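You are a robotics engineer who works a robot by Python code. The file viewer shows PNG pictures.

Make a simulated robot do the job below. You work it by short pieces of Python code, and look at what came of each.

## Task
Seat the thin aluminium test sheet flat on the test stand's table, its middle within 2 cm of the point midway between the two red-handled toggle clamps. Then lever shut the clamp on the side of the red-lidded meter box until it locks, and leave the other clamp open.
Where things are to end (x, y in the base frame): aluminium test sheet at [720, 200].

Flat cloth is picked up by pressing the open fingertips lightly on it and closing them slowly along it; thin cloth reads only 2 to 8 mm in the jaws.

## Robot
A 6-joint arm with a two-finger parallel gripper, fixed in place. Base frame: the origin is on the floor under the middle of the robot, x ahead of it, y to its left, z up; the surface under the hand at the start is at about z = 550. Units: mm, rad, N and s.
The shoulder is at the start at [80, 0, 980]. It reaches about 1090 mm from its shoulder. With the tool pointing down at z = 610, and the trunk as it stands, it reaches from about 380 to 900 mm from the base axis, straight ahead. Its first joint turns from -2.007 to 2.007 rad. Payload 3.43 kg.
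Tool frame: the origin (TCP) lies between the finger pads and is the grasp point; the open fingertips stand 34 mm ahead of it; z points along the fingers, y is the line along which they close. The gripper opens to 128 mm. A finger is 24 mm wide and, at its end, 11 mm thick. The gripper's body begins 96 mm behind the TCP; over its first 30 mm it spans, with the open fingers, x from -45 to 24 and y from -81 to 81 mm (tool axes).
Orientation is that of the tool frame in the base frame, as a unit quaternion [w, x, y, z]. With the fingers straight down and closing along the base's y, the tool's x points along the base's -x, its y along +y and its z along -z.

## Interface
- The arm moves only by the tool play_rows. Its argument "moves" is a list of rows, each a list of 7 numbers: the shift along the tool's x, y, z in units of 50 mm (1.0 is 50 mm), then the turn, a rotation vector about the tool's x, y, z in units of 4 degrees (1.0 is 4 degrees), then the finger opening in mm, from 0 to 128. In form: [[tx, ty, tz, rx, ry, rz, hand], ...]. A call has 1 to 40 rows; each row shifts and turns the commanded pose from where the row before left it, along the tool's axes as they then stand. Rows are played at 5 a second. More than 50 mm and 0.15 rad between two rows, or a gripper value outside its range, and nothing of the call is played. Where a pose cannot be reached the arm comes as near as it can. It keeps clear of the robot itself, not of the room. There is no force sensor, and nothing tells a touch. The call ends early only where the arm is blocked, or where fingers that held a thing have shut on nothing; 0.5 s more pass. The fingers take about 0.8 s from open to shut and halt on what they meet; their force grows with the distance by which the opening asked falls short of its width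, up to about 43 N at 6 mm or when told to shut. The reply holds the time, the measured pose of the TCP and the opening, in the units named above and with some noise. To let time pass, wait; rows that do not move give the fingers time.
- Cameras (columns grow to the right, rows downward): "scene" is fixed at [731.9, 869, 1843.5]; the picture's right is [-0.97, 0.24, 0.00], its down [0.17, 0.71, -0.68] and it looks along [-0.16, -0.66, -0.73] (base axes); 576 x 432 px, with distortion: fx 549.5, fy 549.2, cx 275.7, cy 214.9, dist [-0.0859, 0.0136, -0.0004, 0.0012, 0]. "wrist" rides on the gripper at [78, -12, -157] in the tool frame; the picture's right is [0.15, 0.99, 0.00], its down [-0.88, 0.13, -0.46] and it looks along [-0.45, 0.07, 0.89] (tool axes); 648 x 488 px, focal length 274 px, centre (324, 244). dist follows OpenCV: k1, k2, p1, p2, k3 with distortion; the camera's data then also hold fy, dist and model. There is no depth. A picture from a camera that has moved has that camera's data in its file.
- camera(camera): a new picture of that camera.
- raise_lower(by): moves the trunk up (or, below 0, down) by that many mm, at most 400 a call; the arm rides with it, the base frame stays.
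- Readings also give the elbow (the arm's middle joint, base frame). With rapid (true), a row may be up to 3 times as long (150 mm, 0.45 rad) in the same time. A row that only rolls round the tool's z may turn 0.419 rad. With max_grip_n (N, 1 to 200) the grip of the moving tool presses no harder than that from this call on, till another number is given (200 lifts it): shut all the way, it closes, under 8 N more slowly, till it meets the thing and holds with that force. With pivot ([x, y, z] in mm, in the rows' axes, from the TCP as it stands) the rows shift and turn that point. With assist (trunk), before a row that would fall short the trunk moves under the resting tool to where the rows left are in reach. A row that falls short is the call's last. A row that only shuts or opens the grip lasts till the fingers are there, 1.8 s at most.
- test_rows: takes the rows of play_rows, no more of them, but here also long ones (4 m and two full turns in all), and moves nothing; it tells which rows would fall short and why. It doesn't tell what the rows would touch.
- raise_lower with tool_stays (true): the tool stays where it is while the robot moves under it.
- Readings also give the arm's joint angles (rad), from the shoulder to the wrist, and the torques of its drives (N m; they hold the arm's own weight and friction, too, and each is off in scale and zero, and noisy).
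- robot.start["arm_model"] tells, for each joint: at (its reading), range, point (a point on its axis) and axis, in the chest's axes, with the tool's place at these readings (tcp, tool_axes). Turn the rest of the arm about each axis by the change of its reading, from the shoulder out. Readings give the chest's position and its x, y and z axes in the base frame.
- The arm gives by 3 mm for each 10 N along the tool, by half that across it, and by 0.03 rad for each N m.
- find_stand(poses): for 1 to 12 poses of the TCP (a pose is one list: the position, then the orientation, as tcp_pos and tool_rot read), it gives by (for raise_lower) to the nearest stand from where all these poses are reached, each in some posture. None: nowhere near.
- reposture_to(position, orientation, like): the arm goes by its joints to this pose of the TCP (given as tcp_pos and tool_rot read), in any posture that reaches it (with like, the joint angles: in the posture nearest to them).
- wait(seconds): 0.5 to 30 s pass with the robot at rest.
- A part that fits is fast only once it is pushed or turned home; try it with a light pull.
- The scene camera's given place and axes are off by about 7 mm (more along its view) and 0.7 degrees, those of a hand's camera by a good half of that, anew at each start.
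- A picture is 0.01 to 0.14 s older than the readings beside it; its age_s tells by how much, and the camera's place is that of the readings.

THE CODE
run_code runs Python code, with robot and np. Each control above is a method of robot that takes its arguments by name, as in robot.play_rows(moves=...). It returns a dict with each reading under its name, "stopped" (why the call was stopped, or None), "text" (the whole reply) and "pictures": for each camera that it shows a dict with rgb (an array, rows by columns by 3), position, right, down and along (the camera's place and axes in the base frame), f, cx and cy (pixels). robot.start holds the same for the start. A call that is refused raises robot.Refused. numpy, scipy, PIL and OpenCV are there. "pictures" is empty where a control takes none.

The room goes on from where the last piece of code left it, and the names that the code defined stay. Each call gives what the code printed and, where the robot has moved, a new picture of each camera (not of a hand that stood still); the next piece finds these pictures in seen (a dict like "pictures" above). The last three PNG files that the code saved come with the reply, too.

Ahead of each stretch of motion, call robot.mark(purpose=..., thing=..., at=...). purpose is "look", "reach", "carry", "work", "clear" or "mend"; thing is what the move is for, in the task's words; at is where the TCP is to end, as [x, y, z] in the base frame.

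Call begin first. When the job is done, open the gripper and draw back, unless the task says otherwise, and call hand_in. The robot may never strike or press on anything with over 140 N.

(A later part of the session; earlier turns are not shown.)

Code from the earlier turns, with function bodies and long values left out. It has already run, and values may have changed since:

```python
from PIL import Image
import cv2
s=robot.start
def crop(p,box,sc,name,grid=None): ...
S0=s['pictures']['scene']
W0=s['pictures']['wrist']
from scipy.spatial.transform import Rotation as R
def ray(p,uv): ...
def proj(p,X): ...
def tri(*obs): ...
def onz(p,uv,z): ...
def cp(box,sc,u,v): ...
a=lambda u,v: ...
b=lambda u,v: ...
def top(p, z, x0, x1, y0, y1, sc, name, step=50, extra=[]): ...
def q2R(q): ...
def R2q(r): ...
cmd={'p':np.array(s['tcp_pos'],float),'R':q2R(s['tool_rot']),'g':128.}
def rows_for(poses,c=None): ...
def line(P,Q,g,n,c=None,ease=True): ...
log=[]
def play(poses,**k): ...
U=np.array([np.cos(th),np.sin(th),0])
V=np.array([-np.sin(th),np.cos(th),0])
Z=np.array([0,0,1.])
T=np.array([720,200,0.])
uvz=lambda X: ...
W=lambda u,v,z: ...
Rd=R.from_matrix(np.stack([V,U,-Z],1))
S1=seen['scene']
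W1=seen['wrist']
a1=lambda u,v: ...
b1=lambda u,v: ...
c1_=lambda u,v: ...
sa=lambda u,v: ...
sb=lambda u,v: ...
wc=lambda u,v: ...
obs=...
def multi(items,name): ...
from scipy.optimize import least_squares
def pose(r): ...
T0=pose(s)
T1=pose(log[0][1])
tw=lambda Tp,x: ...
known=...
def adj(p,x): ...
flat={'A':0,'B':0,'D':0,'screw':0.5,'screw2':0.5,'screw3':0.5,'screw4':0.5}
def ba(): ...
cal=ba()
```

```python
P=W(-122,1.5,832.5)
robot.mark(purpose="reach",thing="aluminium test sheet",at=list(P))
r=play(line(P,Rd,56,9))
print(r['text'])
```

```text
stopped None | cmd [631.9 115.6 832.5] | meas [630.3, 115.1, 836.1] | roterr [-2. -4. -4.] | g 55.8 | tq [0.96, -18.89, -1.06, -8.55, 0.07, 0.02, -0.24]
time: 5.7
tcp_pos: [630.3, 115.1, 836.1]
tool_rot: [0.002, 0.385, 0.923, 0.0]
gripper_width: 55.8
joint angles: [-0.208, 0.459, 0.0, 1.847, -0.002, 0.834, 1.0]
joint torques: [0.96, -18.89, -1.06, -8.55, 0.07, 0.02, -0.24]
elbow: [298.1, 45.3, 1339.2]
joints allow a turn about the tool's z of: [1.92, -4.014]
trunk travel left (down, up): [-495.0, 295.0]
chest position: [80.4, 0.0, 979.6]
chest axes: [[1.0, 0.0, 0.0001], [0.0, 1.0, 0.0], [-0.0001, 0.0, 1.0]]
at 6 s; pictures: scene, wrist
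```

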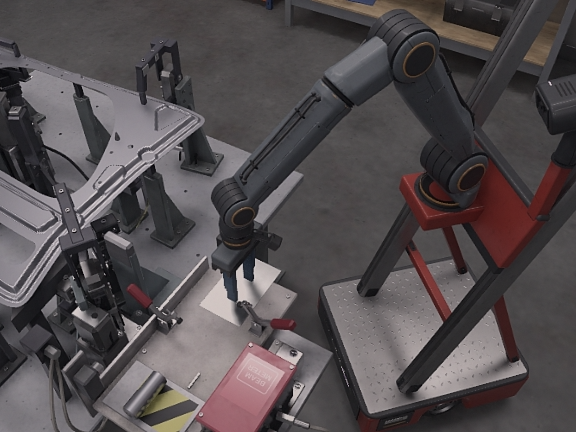

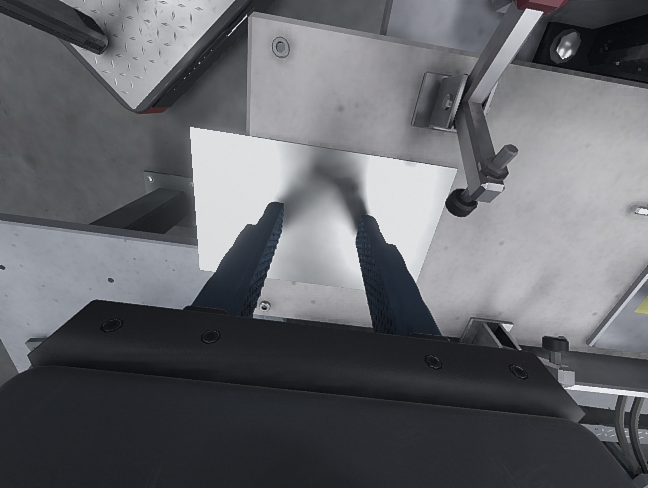

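```python
S2=seen['scene'];W2=seen['wrist'];T2=pose(log[-1][1])
q=adj(W2,cal)
for k,uv in dict(B=(190.5,127),C=(457,169),A=(199.5,269)).items(): print(k,uvz(onz(q,uv,802)))
def cornerB(p):
    g=cv2.GaussianBlur(p['rgb'],(3,3),0).astype(float).mean(2)
    ref=g[180,235]
    row=g[165]
    c=250
    while c>0 and row[c]>ref-14:c-=1
    return c
c0=cornerB(W2)
Pend=W(-1,6,833.2)
robot.mark(purpose="carry",thing="aluminium test sheet",at=list(Pend))
r=play(line(W(-95,2.5,833.2),Rd,56,4))
pw=robot.camera(camera='wrist')['pictures']['wrist']
c_1=cornerB(pw);print(c0,c_1)
Image.fromarray(pw['rgb']).save('a.png')
if abs(c_1-c0)<5:
    r=play(line(Pend,Rd,56,11))
```

```text
B [-213.3   54.5  802. ]
C [-38.5  56.1 802. ]
A [-212.8  -52.   802. ]
stopped None | cmd [650.5 135.2 833.2] | meas [648.3, 135.9, 835.7] | roterr [ 1. -3. -4.] | g 55.8 | tq [-0.05, -18.56, -0.91, -8.89, 0.17, -0.3, -0.14]
192 191
stopped None | cmd [715.1 203.6 833.2] | meas [713.9, 202.6, 835.5] | roterr [ 1. -3. -4.] | g 55.8 | tq [-0.53, -23.17, -0.79, -9.43, 0.22, -0.65, -0.15]
at 9 s; pictures: scene, wrist, a.png
```

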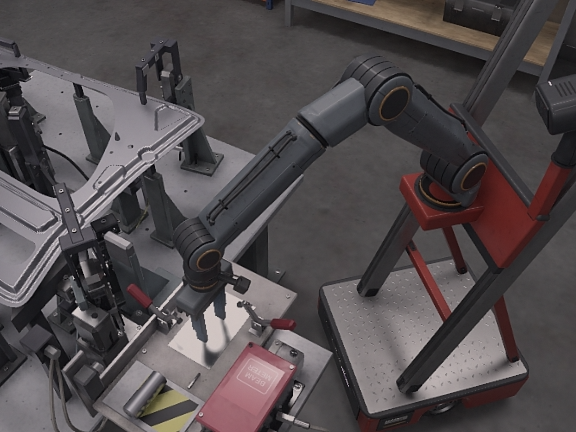

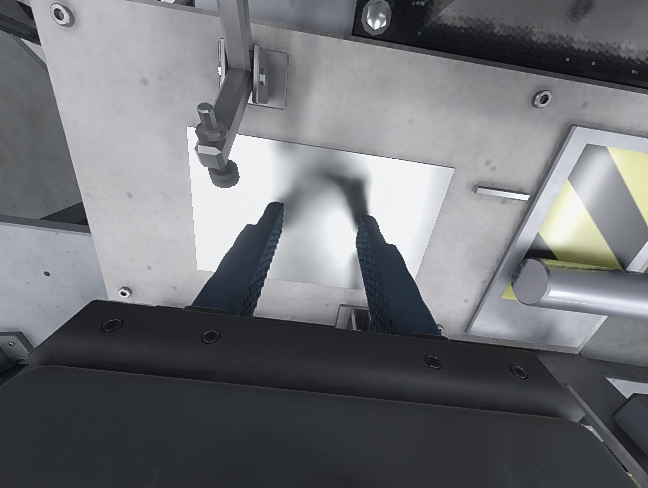

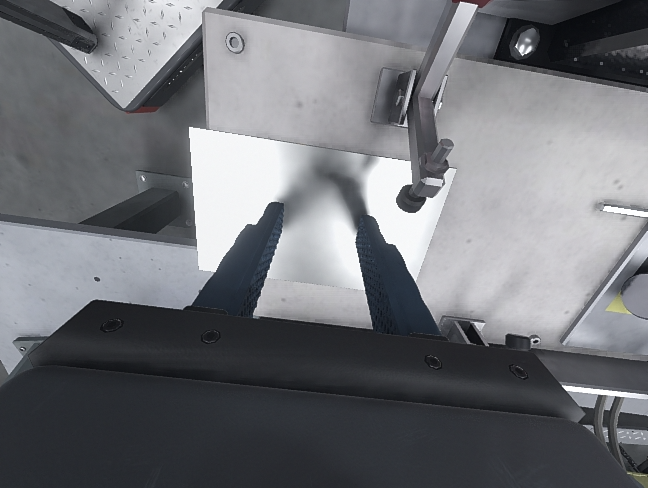

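```python
S4=seen['scene'];W4=seen['wrist'];T4=pose(log[-1][1]);W3=pw
q=adj(W4,cal)
cs={k:onz(q,uv,801.5) for k,uv in dict(B=(187.5,126),C=(454,168),A=(197,269)).items()}
for k in cs:print(k,uvz(cs[k]))
print('mid',(cs['A']+cs['C'])/2,uvz((cs['A']+cs['C'])/2))
crop(W2,(400,0,570,230),5,'a.png')
crop(W3,(350,0,520,230),5,'b.png')
crop(W4,(160,0,330,230),5,'c.png')
```

```text
B [-96.2  58.1 801.5]
C [ 80.3  59.6 801.5]
A [-95.9 -50.3 801.5]
mid [711.2 197.8 801.5] [ -7.8   4.6 801.5]
at 9 s; pictures: a.png, b.png, c.png
```

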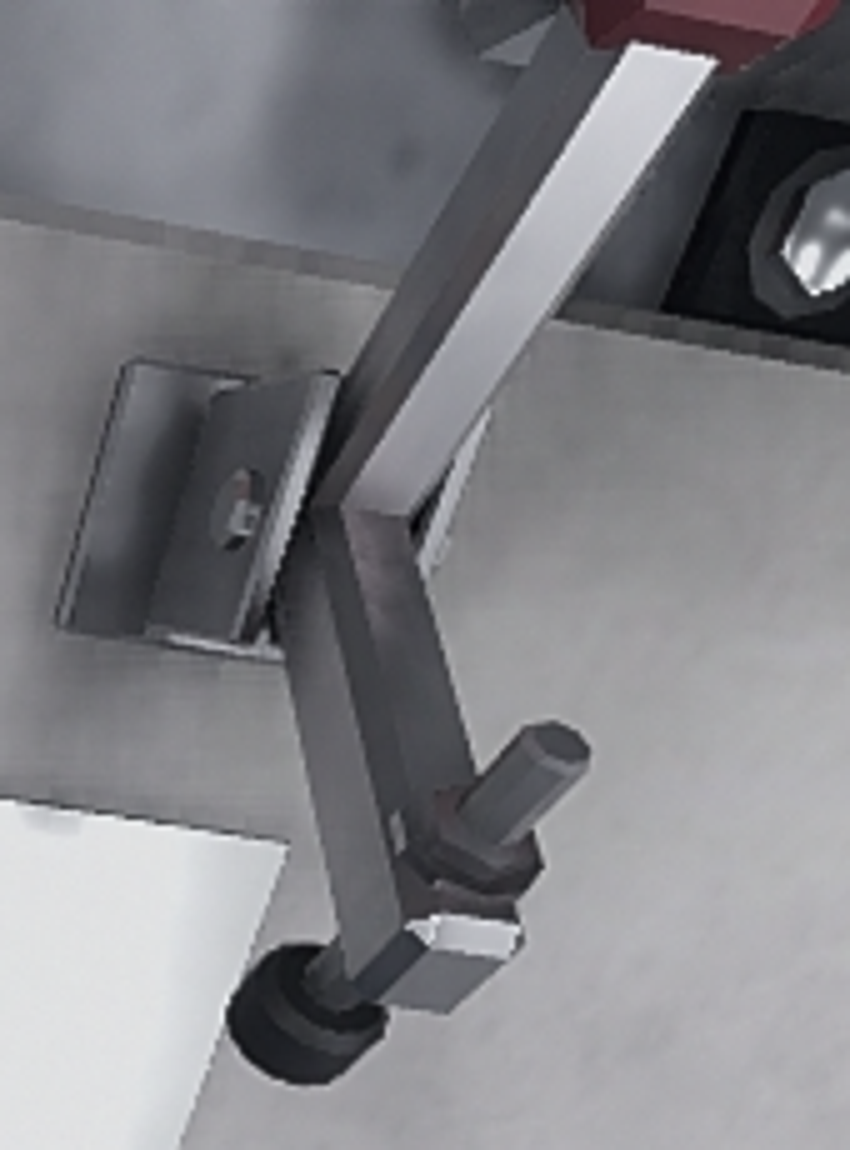

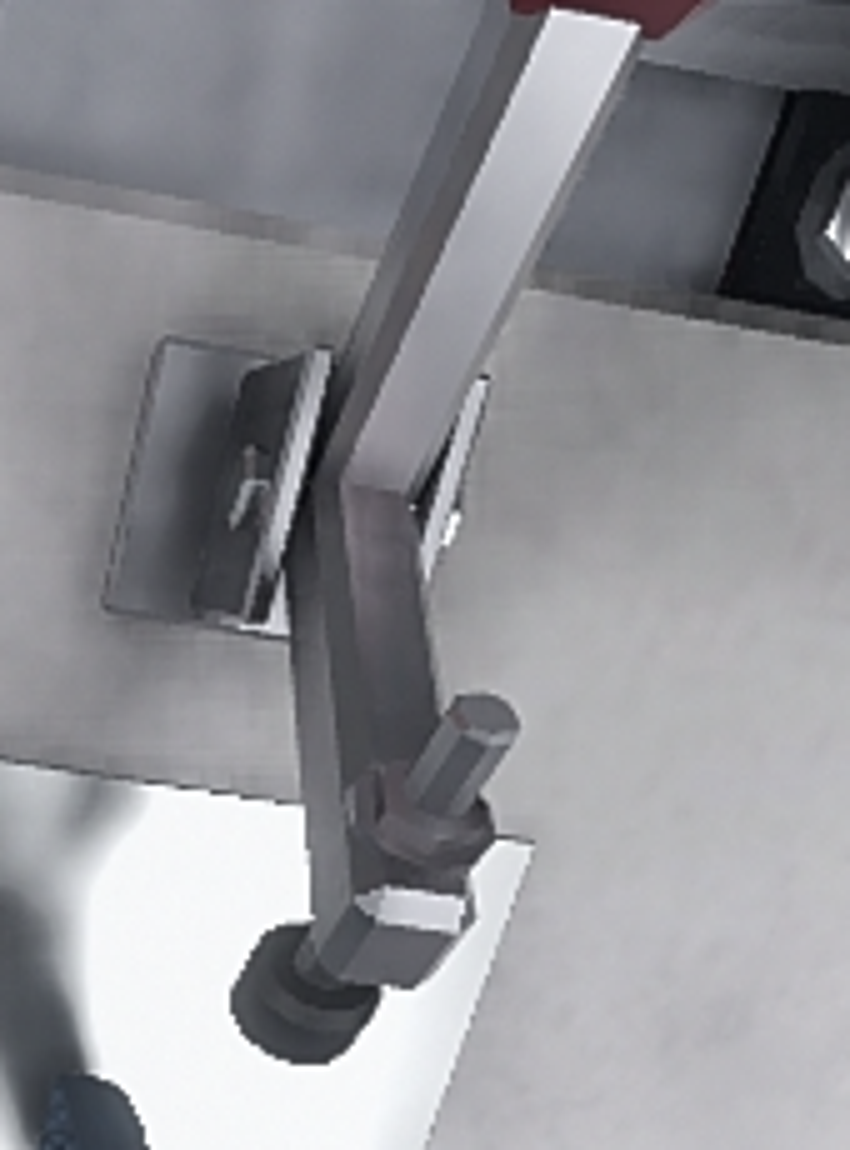

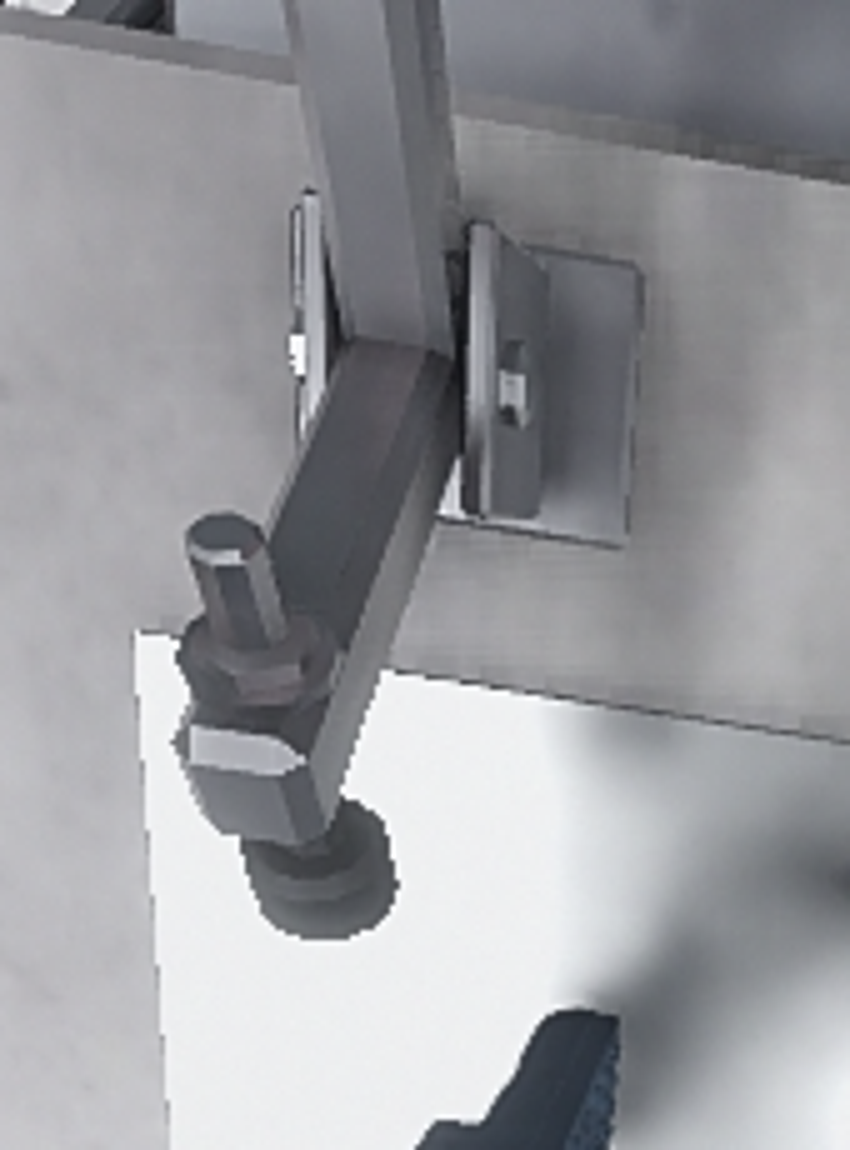

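```python
w2=lambda u,v:(W2,cp((400,0),5,u,v));w3=lambda u,v:(W3,cp((350,0),5,u,v));w4=lambda u,v:(W4,cp((160,0),5,u,v))
obs['pad']+=[w2(306,1014),w3(305,993),w4(320,868)]
obs['bolttop']+=[w2(555,742),w3(483,714),w4(225,535)]
obs['armtip']=[(W1,b1(345,920)),w2(470,935),w3(415,907),w4(243,752)]
obs['plate_in']+=[w2(58,626),w3(103,607)]
obs['plate_out']+=[w2(126,362),w3(162,338)]
obs['screw']+=[(W2,(280.5,47)),(W3,(234,42.5)),(W4,(61,14.5))]
obs['screw2']+=[(W2,(265,306)),(W4,(124.5,292.5))]
obs['screw4']+=[(W4,(542,98.5))]
obs['B']+=[(W2,(190.5,127))];obs['A']+=[(W2,(199.5,269))]
obs['kneeL']=[(W1,b1(301,622)),w2(341,509),w3(341,484),w4(352,340)]
obs['kneeR']=[(W1,b1(355,629)),w2(406,516),w3(409,494),w4(421,347)]
obs['barL']=[(W1,b1(431,312)),w2(632,42),w3(552,8),(W0,wc(688,325))]
obs['barR']=[(W1,b1(490,322)),w2(716,60),w3(638,25)]
obs['pin-']+=[w2(238,517),w3(248,490)]
cal=ba()
def onu(p,uv,u):
    o,v=ray(adj(p,cal),uv);return uvz(o+v*(u-(o-T)@U)/(v@U))
u0=-55.5
print('handle tip',onu(S0,sa(890,487),u0),'base',onu(S0,sa(625,465),u0),'pin+',onu(S0,sa(425,473),u0+12),onu(*w4(515,385),u0+12))
print('pl',[uvz(onz(adj(W4,cal),w4(*x)[1],803)) for x in [(642,265),(627,546)]])
def side(p,u,name=None,v0=20,v1=220,z0=790,z1=960,sc=4):
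    Vv,Zz=np.meshgrid(np.arange(v0,v1,1/sc),np.arange(z1,z0,-1/sc))
    X=T+u*U+Vv.reshape(-1,1)*V+Zz.reshape(-1,1)*Z
    uv=proj(adj(p,cal),X).reshape(*Vv.shape,2).astype(np.float32)
    im=cv2.remap(p['rgb'],uv[...,0],uv[...,1],cv2.INTER_CUBIC).copy();ov=im.copy()
    for v in range(v0,v1,20): cv2.line(ov,((v-v0)*sc,0),((v-v0)*sc,9999),(0,255,255),1)
    for z in range(800,z1,20): cv2.line(ov,(0,(z1-z)*sc),(9999,(z1-z)*sc),(0,255,255),1)
    im=cv2.addWeighted(im,.7,ov,.3,0)
    for v in range(v0,v1,20): cv2.putText(im,str(v),((v-v0)*sc+2,12),0,.45,(255,255,0),1)
    for z in range(800,z1,20): cv2.putText(im,str(z),(2,(z1-z)*sc-2),0,.45,(255,255,0),1)
    if name: Image.fromarray(im).save(name)
    return im
side(S0,u0,'a.png');side(W0,u0,'b.png');
```

```text
cost 63.51556420065444 scene [ 0.5 -7.  13.2] [-0.3  0.7  3.5] wrist [ 3.1 -1.3  2.7] [-2.4 -3.1 -7.6] z 800.0946513033564 +- 1.1315427856241012
A [-214.2  -54.7  799.7] [0.5, 0.7, 0.4, 0.8]
B [-214.3   54.5  800.1] [0.4, 0.3, 1.0, 0.6]
D [-34.  -52.2 800.2] [0.9, 0.4]
screw [-161.   104.8  800.8] [0.2, 0.9, 0.6, 0.3, 3.5, 0.2]
screw2 [-159.1  -84.2  801. ] [0.3, 0.1, 1.2, 1.2]
screw3 [120.1 -81.9 800.4] [0.2, 0.2]
screw4 [118.4 107.6 800.5] [0.3, 0.2, 0.1]
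pad [-56.   46.9 854.8] [0.0, 0.4, 0.8, 2.0, 1.7, 0.3]
armtip [-55.9  60.8 873.7] [0.9, 2.0, 2.6, 0.3]
bolttop [-56.4  76.7 874.4] [0.6, 0.9, 0.8, 1.9, 3.5, 0.3]
hbase [-55.4 131.  849.2] [1.0, 0.9, 0.6]
pin- [-68.3  90.3 827.3] [0.2, 0.4, 2.1, 0.9]
plate_in [-76.5  77.1 802.4] [0.8, 1.3, 1.0, 2.1]
plate_out [-76.6 105.5 801.6] [0.7, 0.9, 1.3, 1.9]
fpad [ 44.5 -36.7 855.8] [0.1, 0.0]
fplate [ 64.  -67.1 801.2] [0.2, 0.1]
ftab [-770.9 -192.9  550.2] [0.5, 0.2]
hole1 [-495.6 -288.4  554.9] [0.1, 0.1]
kneeL [-60.1  92.9 831.4] [1.3, 1.1, 2.7, 0.1]
kneeR [-53.3  93.3 831.5] [1.9, 1.2, 3.1, 0.1]
barL [-60.6 125.2 853.1] [1.4, 0.9, 5.2, 0.7]
barR [-52.3 125.9 850.6] [0.9, 1.4, 4.7]
handle tip [-55.5 181.  884.3] base [-55.5 128.4 847. ] pin+ [-43.5  94.  831.7] [-43.5  91.4 834.1]
pl [array([-36.4, 106.5, 803. ]), array([-35.5,  77.8, 803. ])]
at 9 s; pictures: a.png, b.png
```

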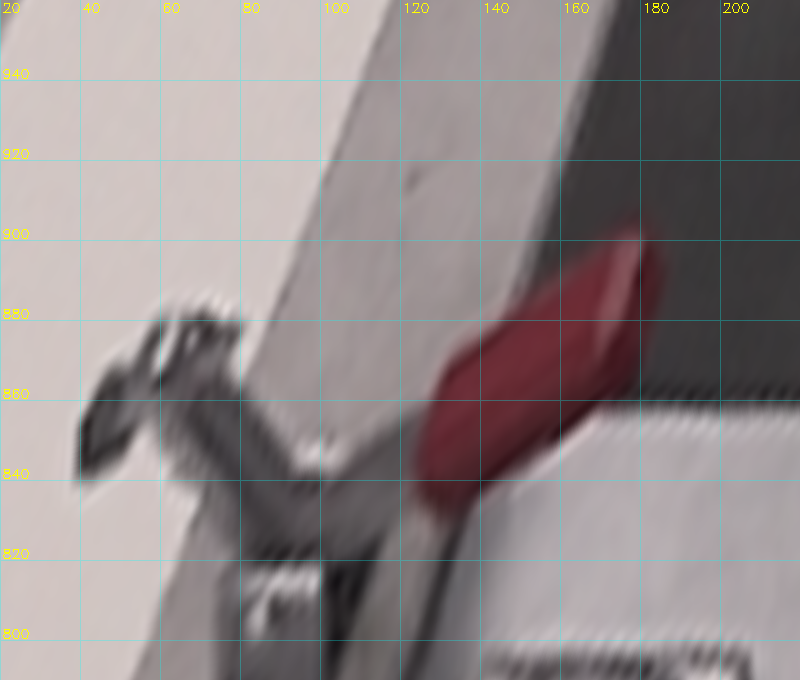

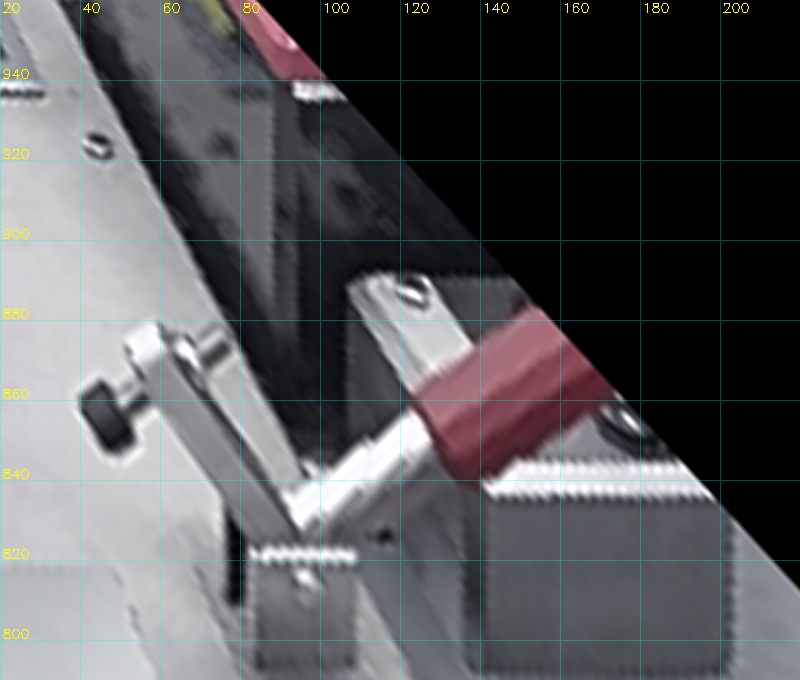

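```python
A_=lambda p:adj(p,cal)
print('block screw',uvz(tri((A_(S0),a(789,490)),(A_(W1),(483,9.5)),(A_(W0),b(828,486)))[0]))
def Rt(deg): return R.from_rotvec(-U*np.radians(deg))*Rd   # + : hand leans outward (+v)
print(Rt(30).apply([0,0,1])@V)
pv=np.array([-56,91.5,825.]);a0=33.5;rg=90
def hp(ang,r=rg): return W(pv[0],pv[1]+r*np.cos(np.radians(ang)),pv[2]+r*np.sin(np.radians(ang)))
G=hp(a0);Pre=G-62*Rt(30).apply([0,0,1])
def bez(C,n,rot,g):
    out=[]
    for i in range(1,n+1):
        t=0.5-0.5*np.cos(np.pi*i/n)
        P=(1-t)**3*C[0]+3*(1-t)**2*t*C[1]+3*(1-t)*t*t*C[2]+t**3*C[3]
        out.append((P,rot(t),g(t)))
    return out
sm=lambda t:(lambda x:x*x*(3-2*x))(np.clip(t,0,1))
ps=bez([cmd['p'],W(-1,6,965),W(-56,110,975),Pre],15,lambda t:Rt(30*sm((t-.1)/.9)),lambda t:56 if t<0.3 else 46)
rest=[(G,Rt(30),46)]+[(hp(a0+d),Rt(30-d),46) for d in range(5,66,5)]
t=robot.test_rows(moves=rows_for(ps+rest))['text'];print(t)
print(max(np.linalg.norm(x[:3]) for x in rows_for(ps)),max(np.linalg.norm(x[3:6]) for x in rows_for(ps)))
if 'every row is in reach' in t:
    robot.mark(purpose="reach",thing="red handle of the toggle clamp on the meter box's side",at=list(G))
    r=play(ps);print(r['text'])
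```

```text
block screw [-22.8 153.5 849.2]
-0.5000000000000001
every row is in reach
0.5281394439428702 1.2845998610358282
stopped None | cmd [541.6 301.7 928.4] | meas [540.7, 301.1, 928.0] | roterr [ 2. -2.  1.] | g 45.9 | tq [1.35, -20.08, -0.69, -11.07, -0.4, 0.18, -0.27]
time: 12.5
tcp_pos: [540.7, 301.1, 928.0]
tool_rot: [0.239, 0.374, 0.89, -0.101]
gripper_width: 45.9
joint angles: [-0.812, 0.34, 0.0, 1.871, -0.62, 1.045, 1.957]
joint torques: [1.35, -20.08, -0.69, -11.07, -0.4, 0.18, -0.27]
elbow: [200.7, 129.6, 1362.3]
joints allow a turn about the tool's z of: [1.047, -4.887]
trunk travel left (down, up): [-495.0, 295.0]
chest position: [80.5, 0.2, 979.5]
chest axes: [[1.0, 0.0, 0.0], [0.0, 1.0, -0.0002], [0.0, 0.0002, 1.0]]
at 13 s; pictures: scene, wrist
```

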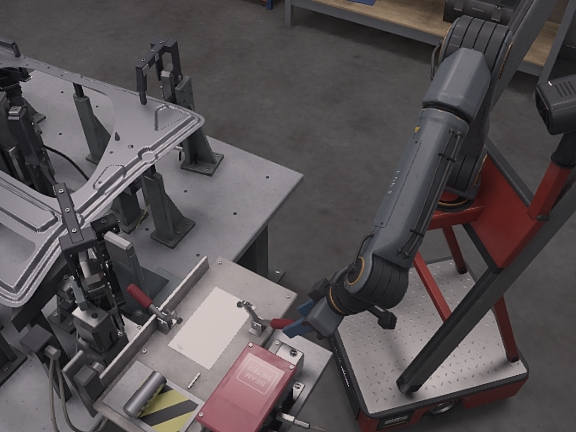

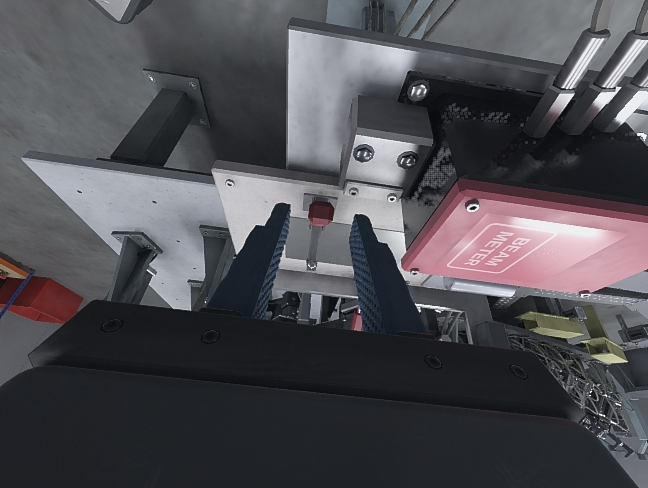

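```python
S5=seen['scene'];W5=seen['wrist'];q=A_(W5)
im=cv2.resize(W5['rgb'][80:290,260:450],None,fx=5,fy=5,interpolation=cv2.INTER_CUBIC)
def mk(X,c):
    u,v=proj(q,X)[0];cv2.drawMarker(im,(int((u+.5-260)*5),int((v+.5-80)*5)),c,cv2.MARKER_CROSS,10,1)
mk(hp(a0,108),(0,255,0));mk(hp(a0,0),(255,255,0))
for x in(-12,12):
    for y in(-34,-23,23,34): mk(G+Rt(30).apply([x,y,34]),(0,255,255))
Image.fromarray(im).save('a.png')
print([uvz(G+Rt(30).apply([x,34,34])) for x in(-12,12)])
print('screw',uvz(tri((A_(W1),(483,9.5)),(q,(353.5,191.5)),(A_(S0),a(789,490)))[0]))
print('block corner',[ (uvz(X),e) for X,e in [tri((A_(W1),(464,25)),(q,(343.5,195)))]])
cs=[onz(A_(S5),uv,801) for uv in [(214.8,286.5),(254,306.5),(208,367),(167.5,344.5)]]
print([uvz(c) for c in cs],np.mean(cs,0))
crop(S5,(150,270,340,390),6,'b.png')
```

```text
[array([-22. , 139.2, 851.2]), array([-22. , 159.9, 839.2])]
screw [-27.4 158.  836.6]
block corner [(array([-35.1, 148.1, 832.9]), [0.7, 0.7])]
[array([-94.4, -51.2, 801. ]), array([-96.1,  56.1, 801. ]), array([ 79.2,  56.8, 801. ]), array([ 82.6, -48.1, 801. ])] [712.5 197.4 801. ]
at 13 s; pictures: a.png, b.png
```

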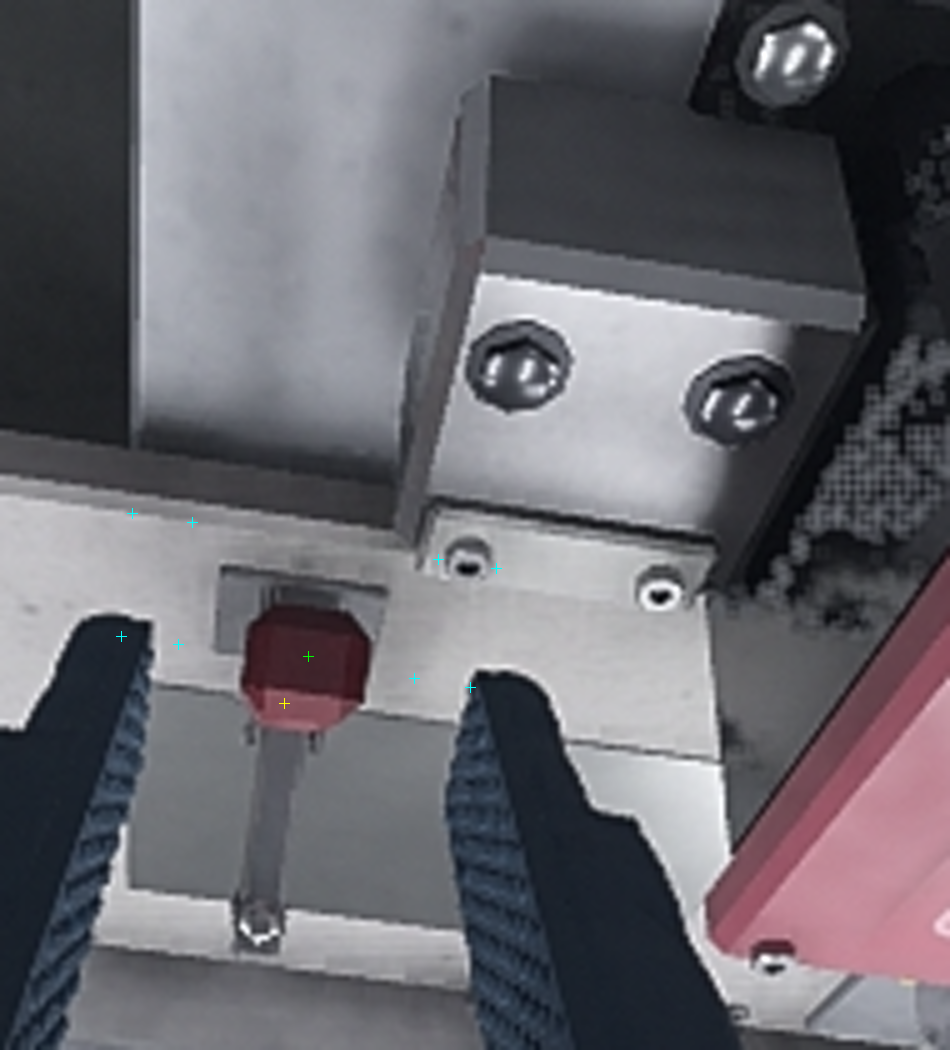

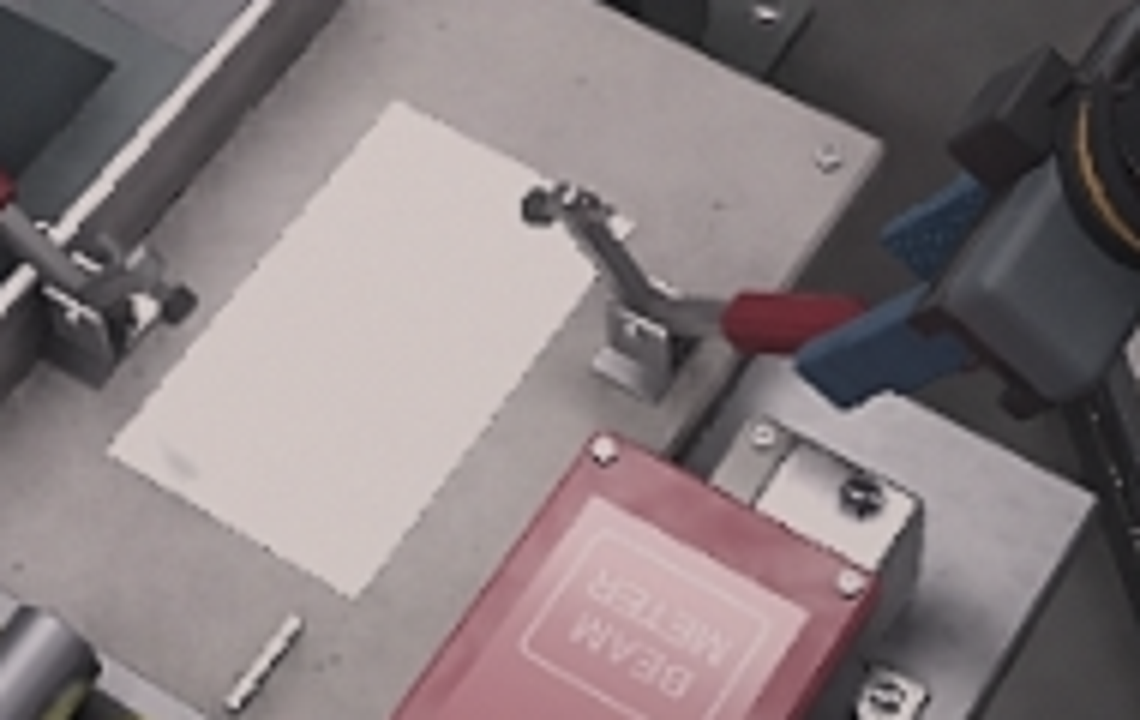

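```python
G=hp(a0+0.5)-14*Rt(30).apply([0,0,1])+0.7*U
robot.mark(purpose="reach",thing="red handle of the toggle clamp on the meter box's side",at=list(G))
r=play(line(G,Rt(30),46,5)+[(G,Rt(30),0)])
print(r['text'])
```

```text
stopped None | cmd [559.2 284.7 887.5] | meas [556.8, 283.6, 886.9] | roterr [-2. -0. -5.] | g 19.9 | tq [0.66, -20.9, -1.0, -11.23, -0.5, -0.17, 0.04]
time: 14.8
tcp_pos: [556.8, 283.6, 886.9]
tool_rot: [0.239, 0.371, 0.892, -0.1]
gripper_width: 19.9
joint angles: [-0.764, 0.389, 0.0, 1.908, -0.663, 0.949, 1.977]
joint torques: [0.66, -20.9, -1.0, -11.23, -0.5, -0.17, 0.04]
elbow: [221.5, 136.4, 1353.0]
joints allow a turn about the tool's z of: [1.047, -4.887]
trunk travel left (down, up): [-495.0, 295.0]
chest position: [80.4, 0.0, 979.5]
chest axes: [[1.0, 0.0, 0.0], [0.0, 1.0, 0.0], [0.0, 0.0, 1.0]]
at 15 s; pictures: scene, wrist
```

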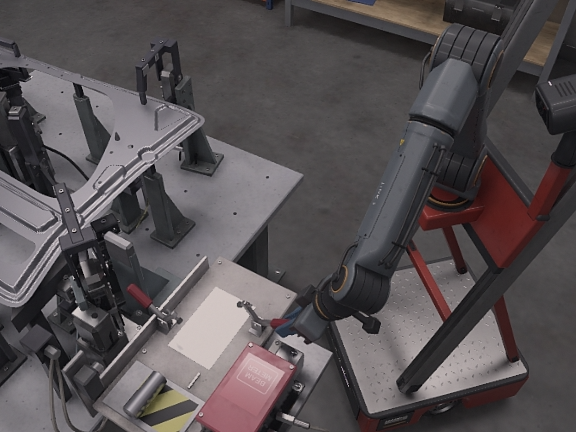

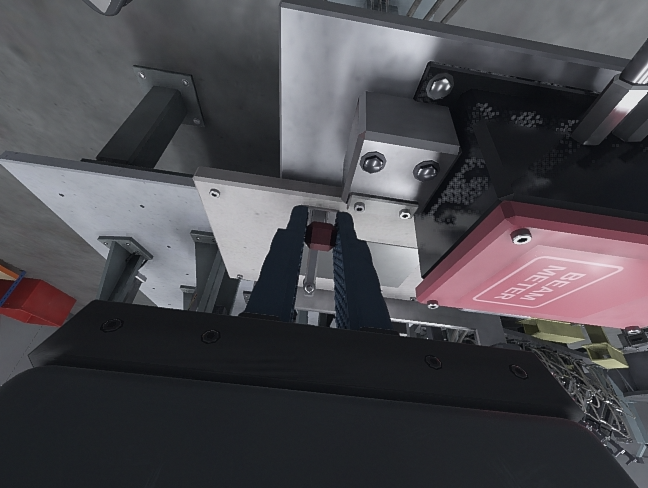

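```python
PV=W(*pv);G0=G-1.2*U
def arc(d,g=0):
    return (PV+R.from_rotvec(U*np.radians(d)).apply(G0-PV),Rt(30-d),g)
def ang(r):
    x=uvz(np.array(r['tcp_pos']))-pv;y=uvz(G0)-pv
    return np.degrees(np.arctan2(x[2],x[1])-np.arctan2(y[2],y[1])),np.hypot(*x[1:])-np.hypot(*y[1:]),x[0]-y[0]
print(uvz(arc(56)[0]))
robot.mark(purpose="work",thing="toggle clamp on the meter box's side",at=list(arc(57)[0]))
n=15
r=play([arc(56*(0.5-0.5*np.cos(np.pi*i/n))) for i in range(1,n+1)])
print(r['text'],ang(r))
p1=robot.camera(camera='scene')['pictures']['scene'];p2=robot.camera(camera='wrist')['pictures']['wrist']
crop(p1,(190,250,320,360),8,'a.png');crop(p2,(240,110,410,320),5,'b.png')
```

```text
[-56.5  85.4 927.6]
stopped None | cmd [619.9 221.3 927.6] | meas [617.3, 223.8, 927.0] | roterr [  4. -11.  -8.] | g 19.9 | tq [4.66, -25.59, -0.89, -13.05, -0.81, 0.99, 0.36]
time: 18.1
tcp_pos: [617.3, 223.8, 927.0]
tool_rot: [-0.203, 0.373, 0.901, 0.084]
gripper_width: 19.9
joint angles: [-0.234, 0.522, 0.0, 1.559, 0.386, 1.323, 0.874]
joint torques: [4.66, -25.59, -0.89, -13.05, -0.81, 0.99, 0.36]
elbow: [319.1, 56.1, 1322.7]
joints allow a turn about the tool's z of: [2.094, -3.84]
trunk travel left (down, up): [-495.0, 295.0]
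chest position: [80.5, 0.3, 979.5]
chest axes: [[1.0, 0.0005, -0.0001], [-0.0005, 1.0, -0.0003], [0.0001, 0.0003, 1.0]] (np.float64(54.00345945792872), np.float64(-0.7348844557481016), np.float64(-0.06918063779793471))
at 18 s; pictures: scene, wrist, a.png, b.png
```

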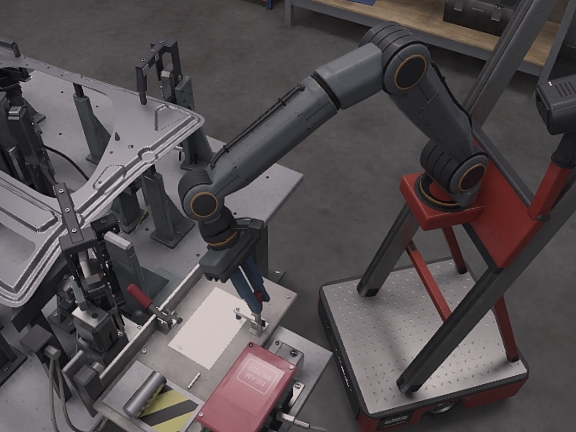

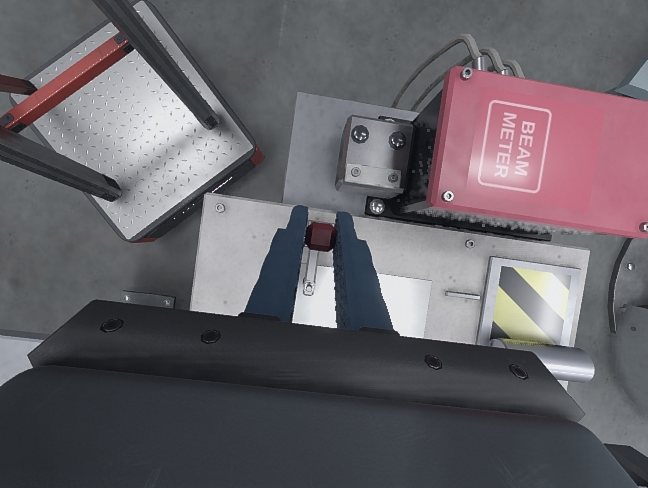

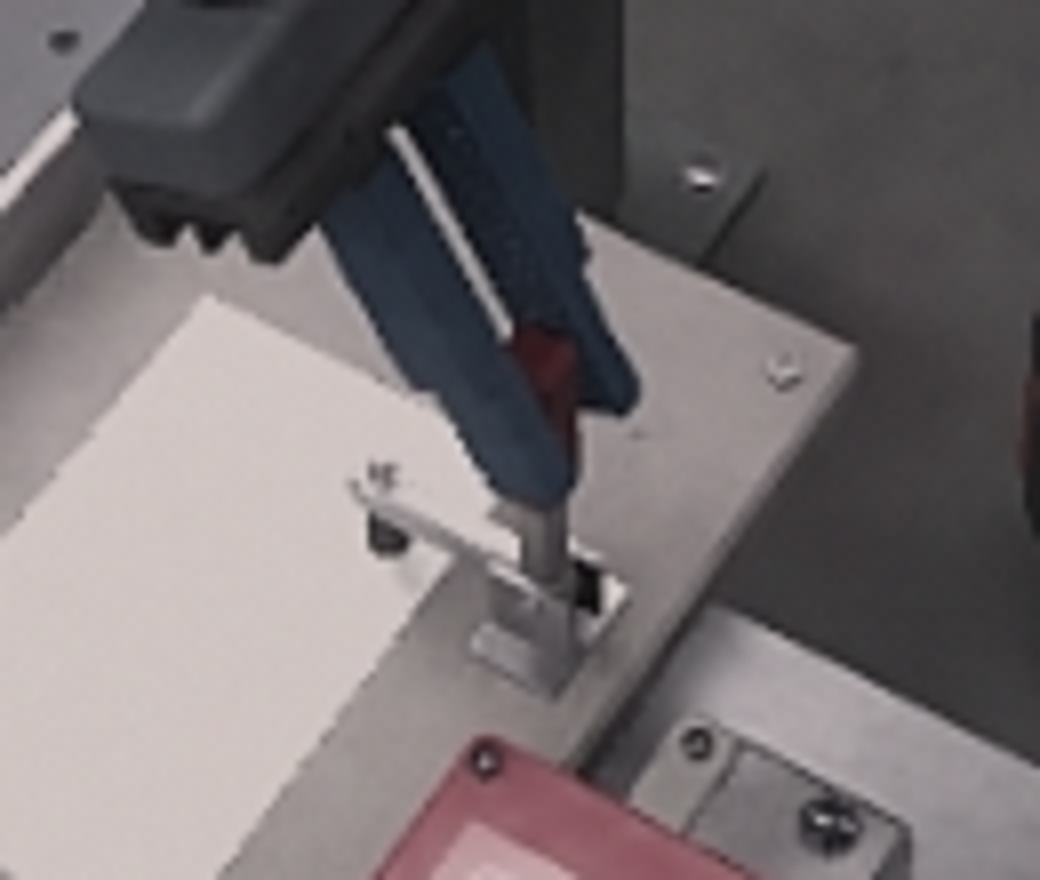

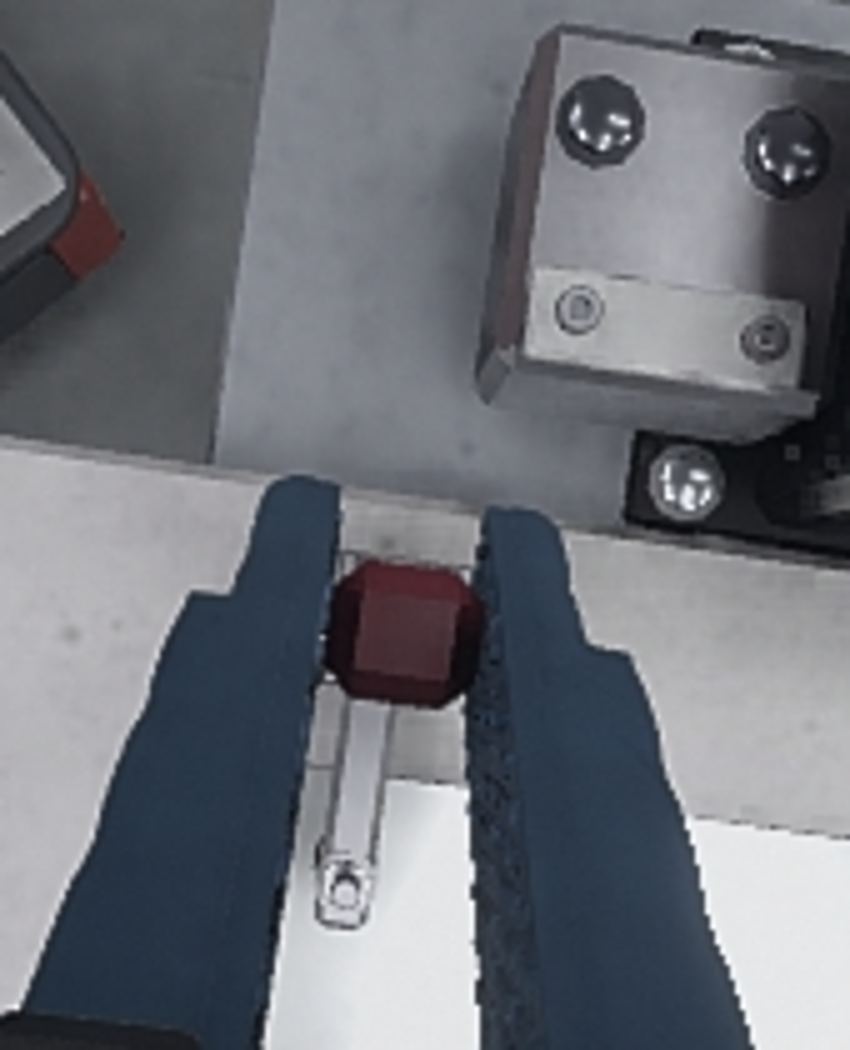

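```python
print('pad before',onu(p1,cp((190,250),8,388,536),-56))
r=play([arc(58),arc(60),arc(61)])
print(ang(r))
p1=robot.camera(camera='scene')['pictures']['scene'];p2=robot.camera(camera='wrist')['pictures']['wrist']
crop(p1,(190,250,320,360),8,'a.png');crop(p2,(240,110,410,320),5,'b.png')
```

```text
pad before [-56.   40.  799.6]
stopped None | cmd [626.1 214.9 926.7] | meas [619.9, 220.8, 925.6] | roterr [ 2. -1. -7.] | g 19.9 | tq [15.42, -25.35, -1.32, -16.36, -2.81, -3.06, -0.18]
(np.float64(56.27505890660353), np.float64(-1.9565474547558352), np.float64(-0.31745726289660325))
at 19 s; pictures: scene, wrist, a.png, b.png
```

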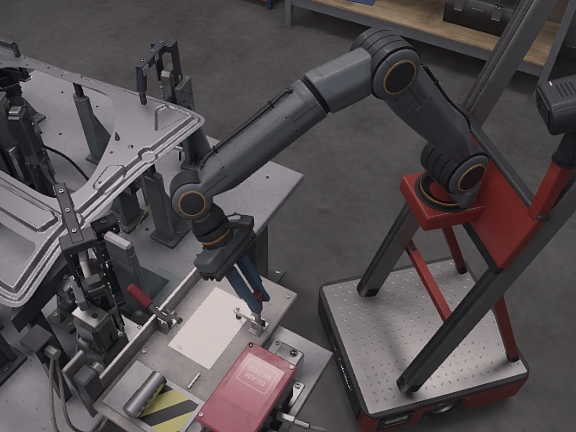

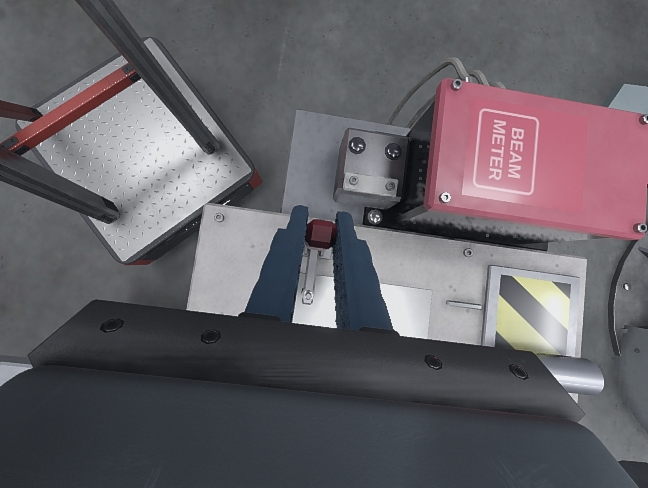

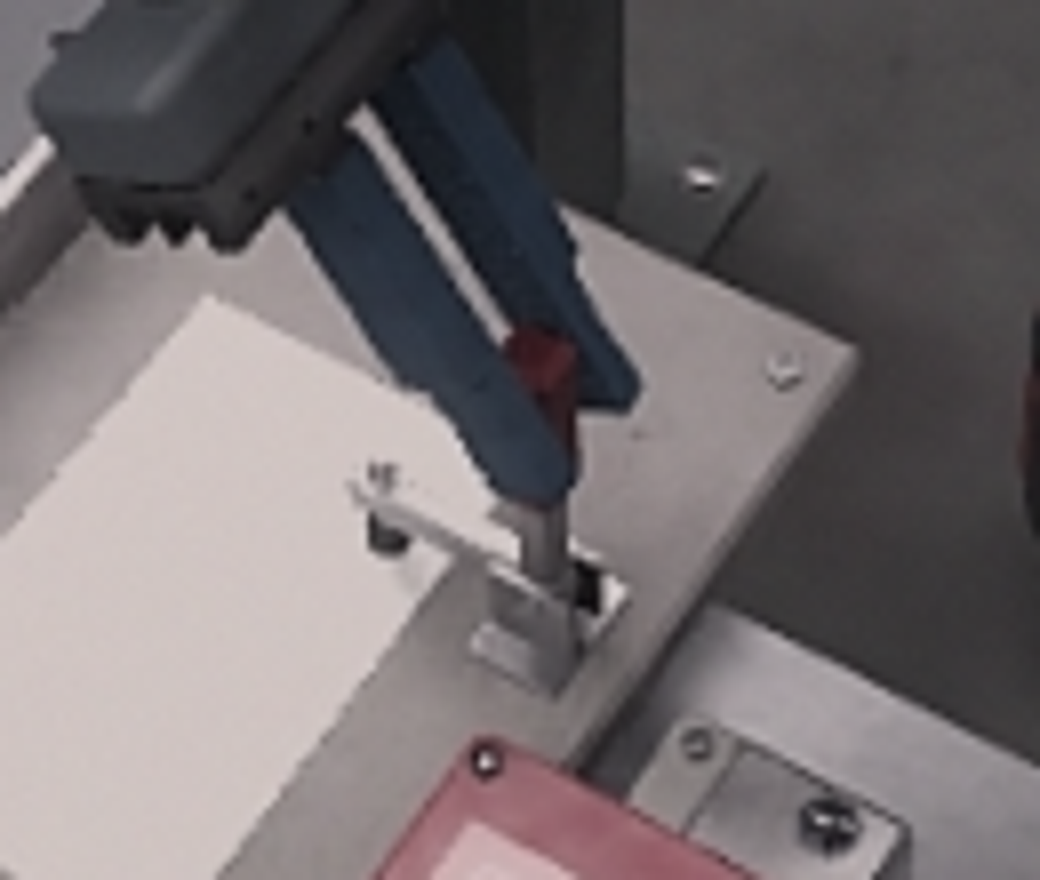

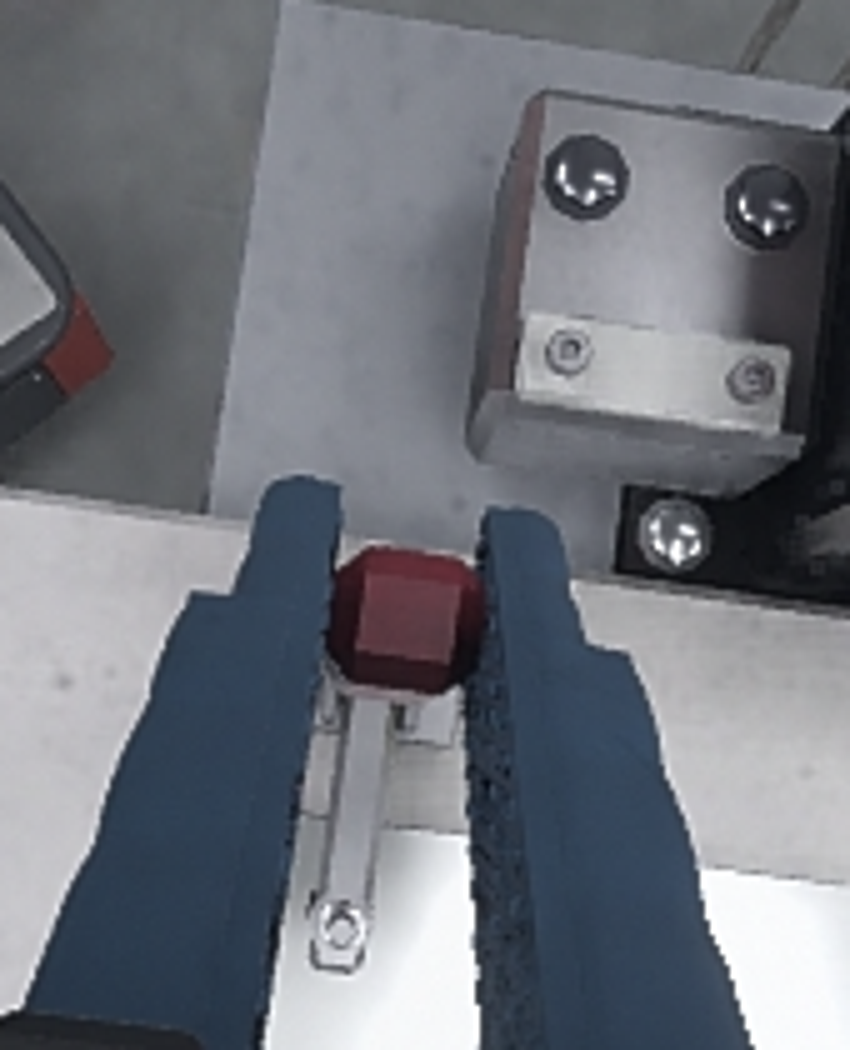

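```python
def avg(cam,n=8):
    ps_=[robot.camera(camera=cam)['pictures'][cam] for _ in range(n)]
    p=dict(ps_[-1]);p['rgb']=np.mean([x['rgb'] for x in ps_],0).round().astype(np.uint8)
    for k in('position','right','down','along'):p[k]=np.mean([x[k] for x in ps_],0)
    return p
S7=avg('scene');W7=avg('wrist')
sc_=lambda u,v:(A_(S7),cp((190,250),8,u,v));wr=lambda u,v:(A_(W7),cp((240,110),5,u,v))
for k,o in dict(tip=[sc_(541,350),wr(408,617)],bolt=[sc_(381,468),wr(339,930)]).items():
    X,e=tri(*o);print(k,uvz(X),e)
print('tip on z933',uvz(onz(*wr(408,617),933)))
im=cv2.resize(S7['rgb'][285:345,220:285],None,fx=16,fy=16,interpolation=cv2.INTER_CUBIC)
for t_ in np.linspace(0,2*np.pi,24):
    u,v=proj(A_(S7),W(-56+6.5*np.cos(t_),41.5+6.5*np.sin(t_),801))[0];cv2.circle(im,(int((u+.5-220)*16),int((v+.5-285)*16)),2,(0,255,0),-1)
Image.fromarray(im).save('a.png')
side(S7,-56,'b.png');
```

```text
tip [-56.6  93.1 927.7] [1.0, 1.0]
bolt [-55.9  40.6 833.9] [0.4, 0.4]
tip on z933 [-56.3  91.8 933. ]
at 19 s; pictures: a.png, b.png
```

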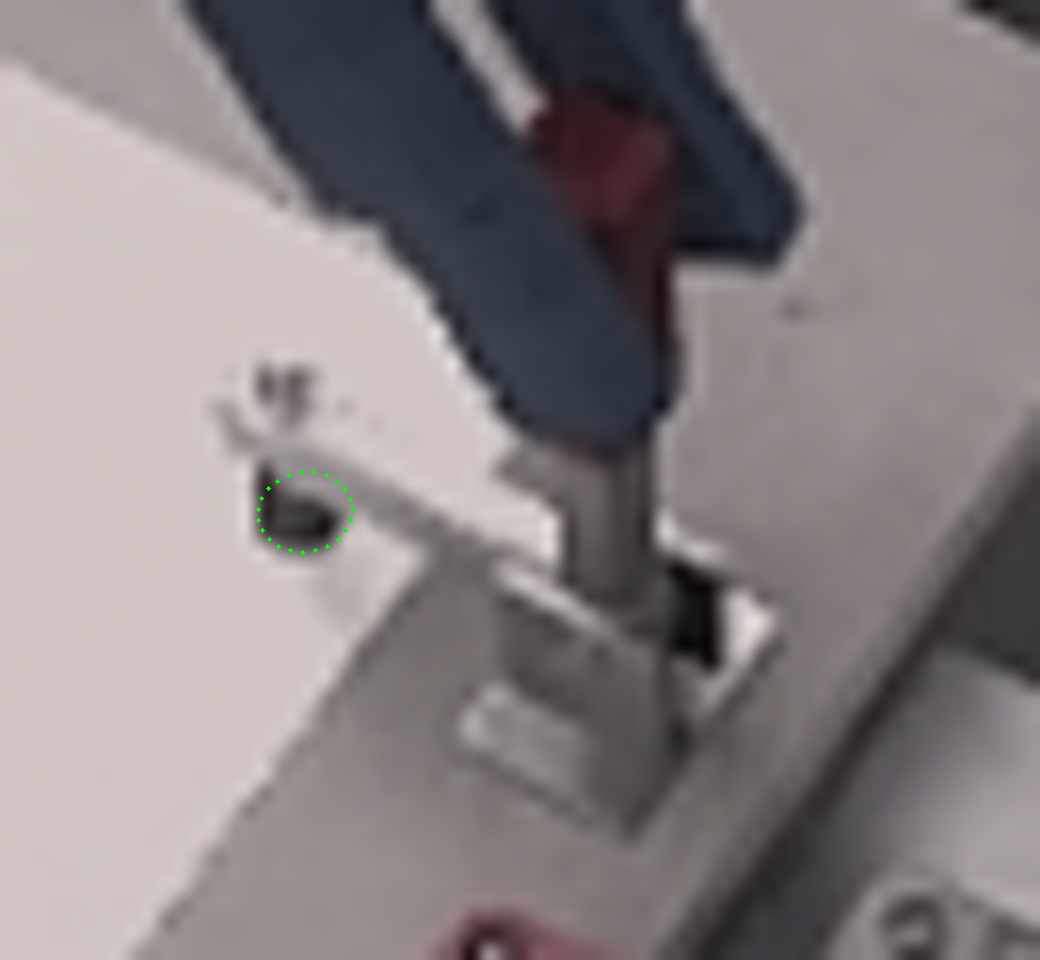

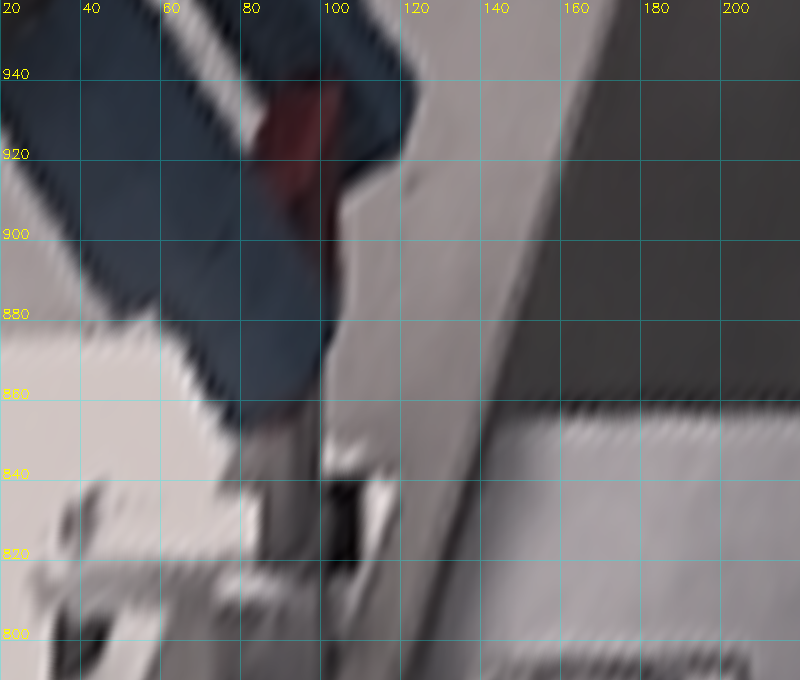

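```python
Pm=np.array(log[-1][1]['tcp_pos']);Rr=cmd['R']
Pr=Pm-1.8*V+0.5*U
Pout=W(-56,70,1060)
robot.mark(purpose="clear",thing="toggle clamp on the meter box's side",at=list(Pout))
ps=[(Pr,Rr,0),(Pr,Rr,60)]
ps+=bez([Pr,Pr-45*Rr.apply([0,0,1]),Pout-50*Z,Pout],9,lambda t:Rt(-31*(1-sm((t-.2)/.8))-12*sm((t-.2)/.8)),lambda t:60 if t<0.3 else 128)
r=play(ps)
S8=avg('scene');W8=avg('wrist')
crop(S8,(110,260,320,390),5,'a.png');crop(W8,(200,140,470,340),4,'b.png')
multi([(S7,(220,280,280,345),10),(S8,(220,280,280,345),10)],'c.png')
```

```text
stopped None | cmd [ 631.   210.7 1060. ] | meas [629.9, 210.5, 1061.7] | roterr [ 1. -1. -2.] | g 127.9 | tq [1.2, -22.27, -1.12, -12.63, 0.31, 0.24, -0.19]
at 22 s; pictures: scene, wrist, a.png, b.png, c.png
```

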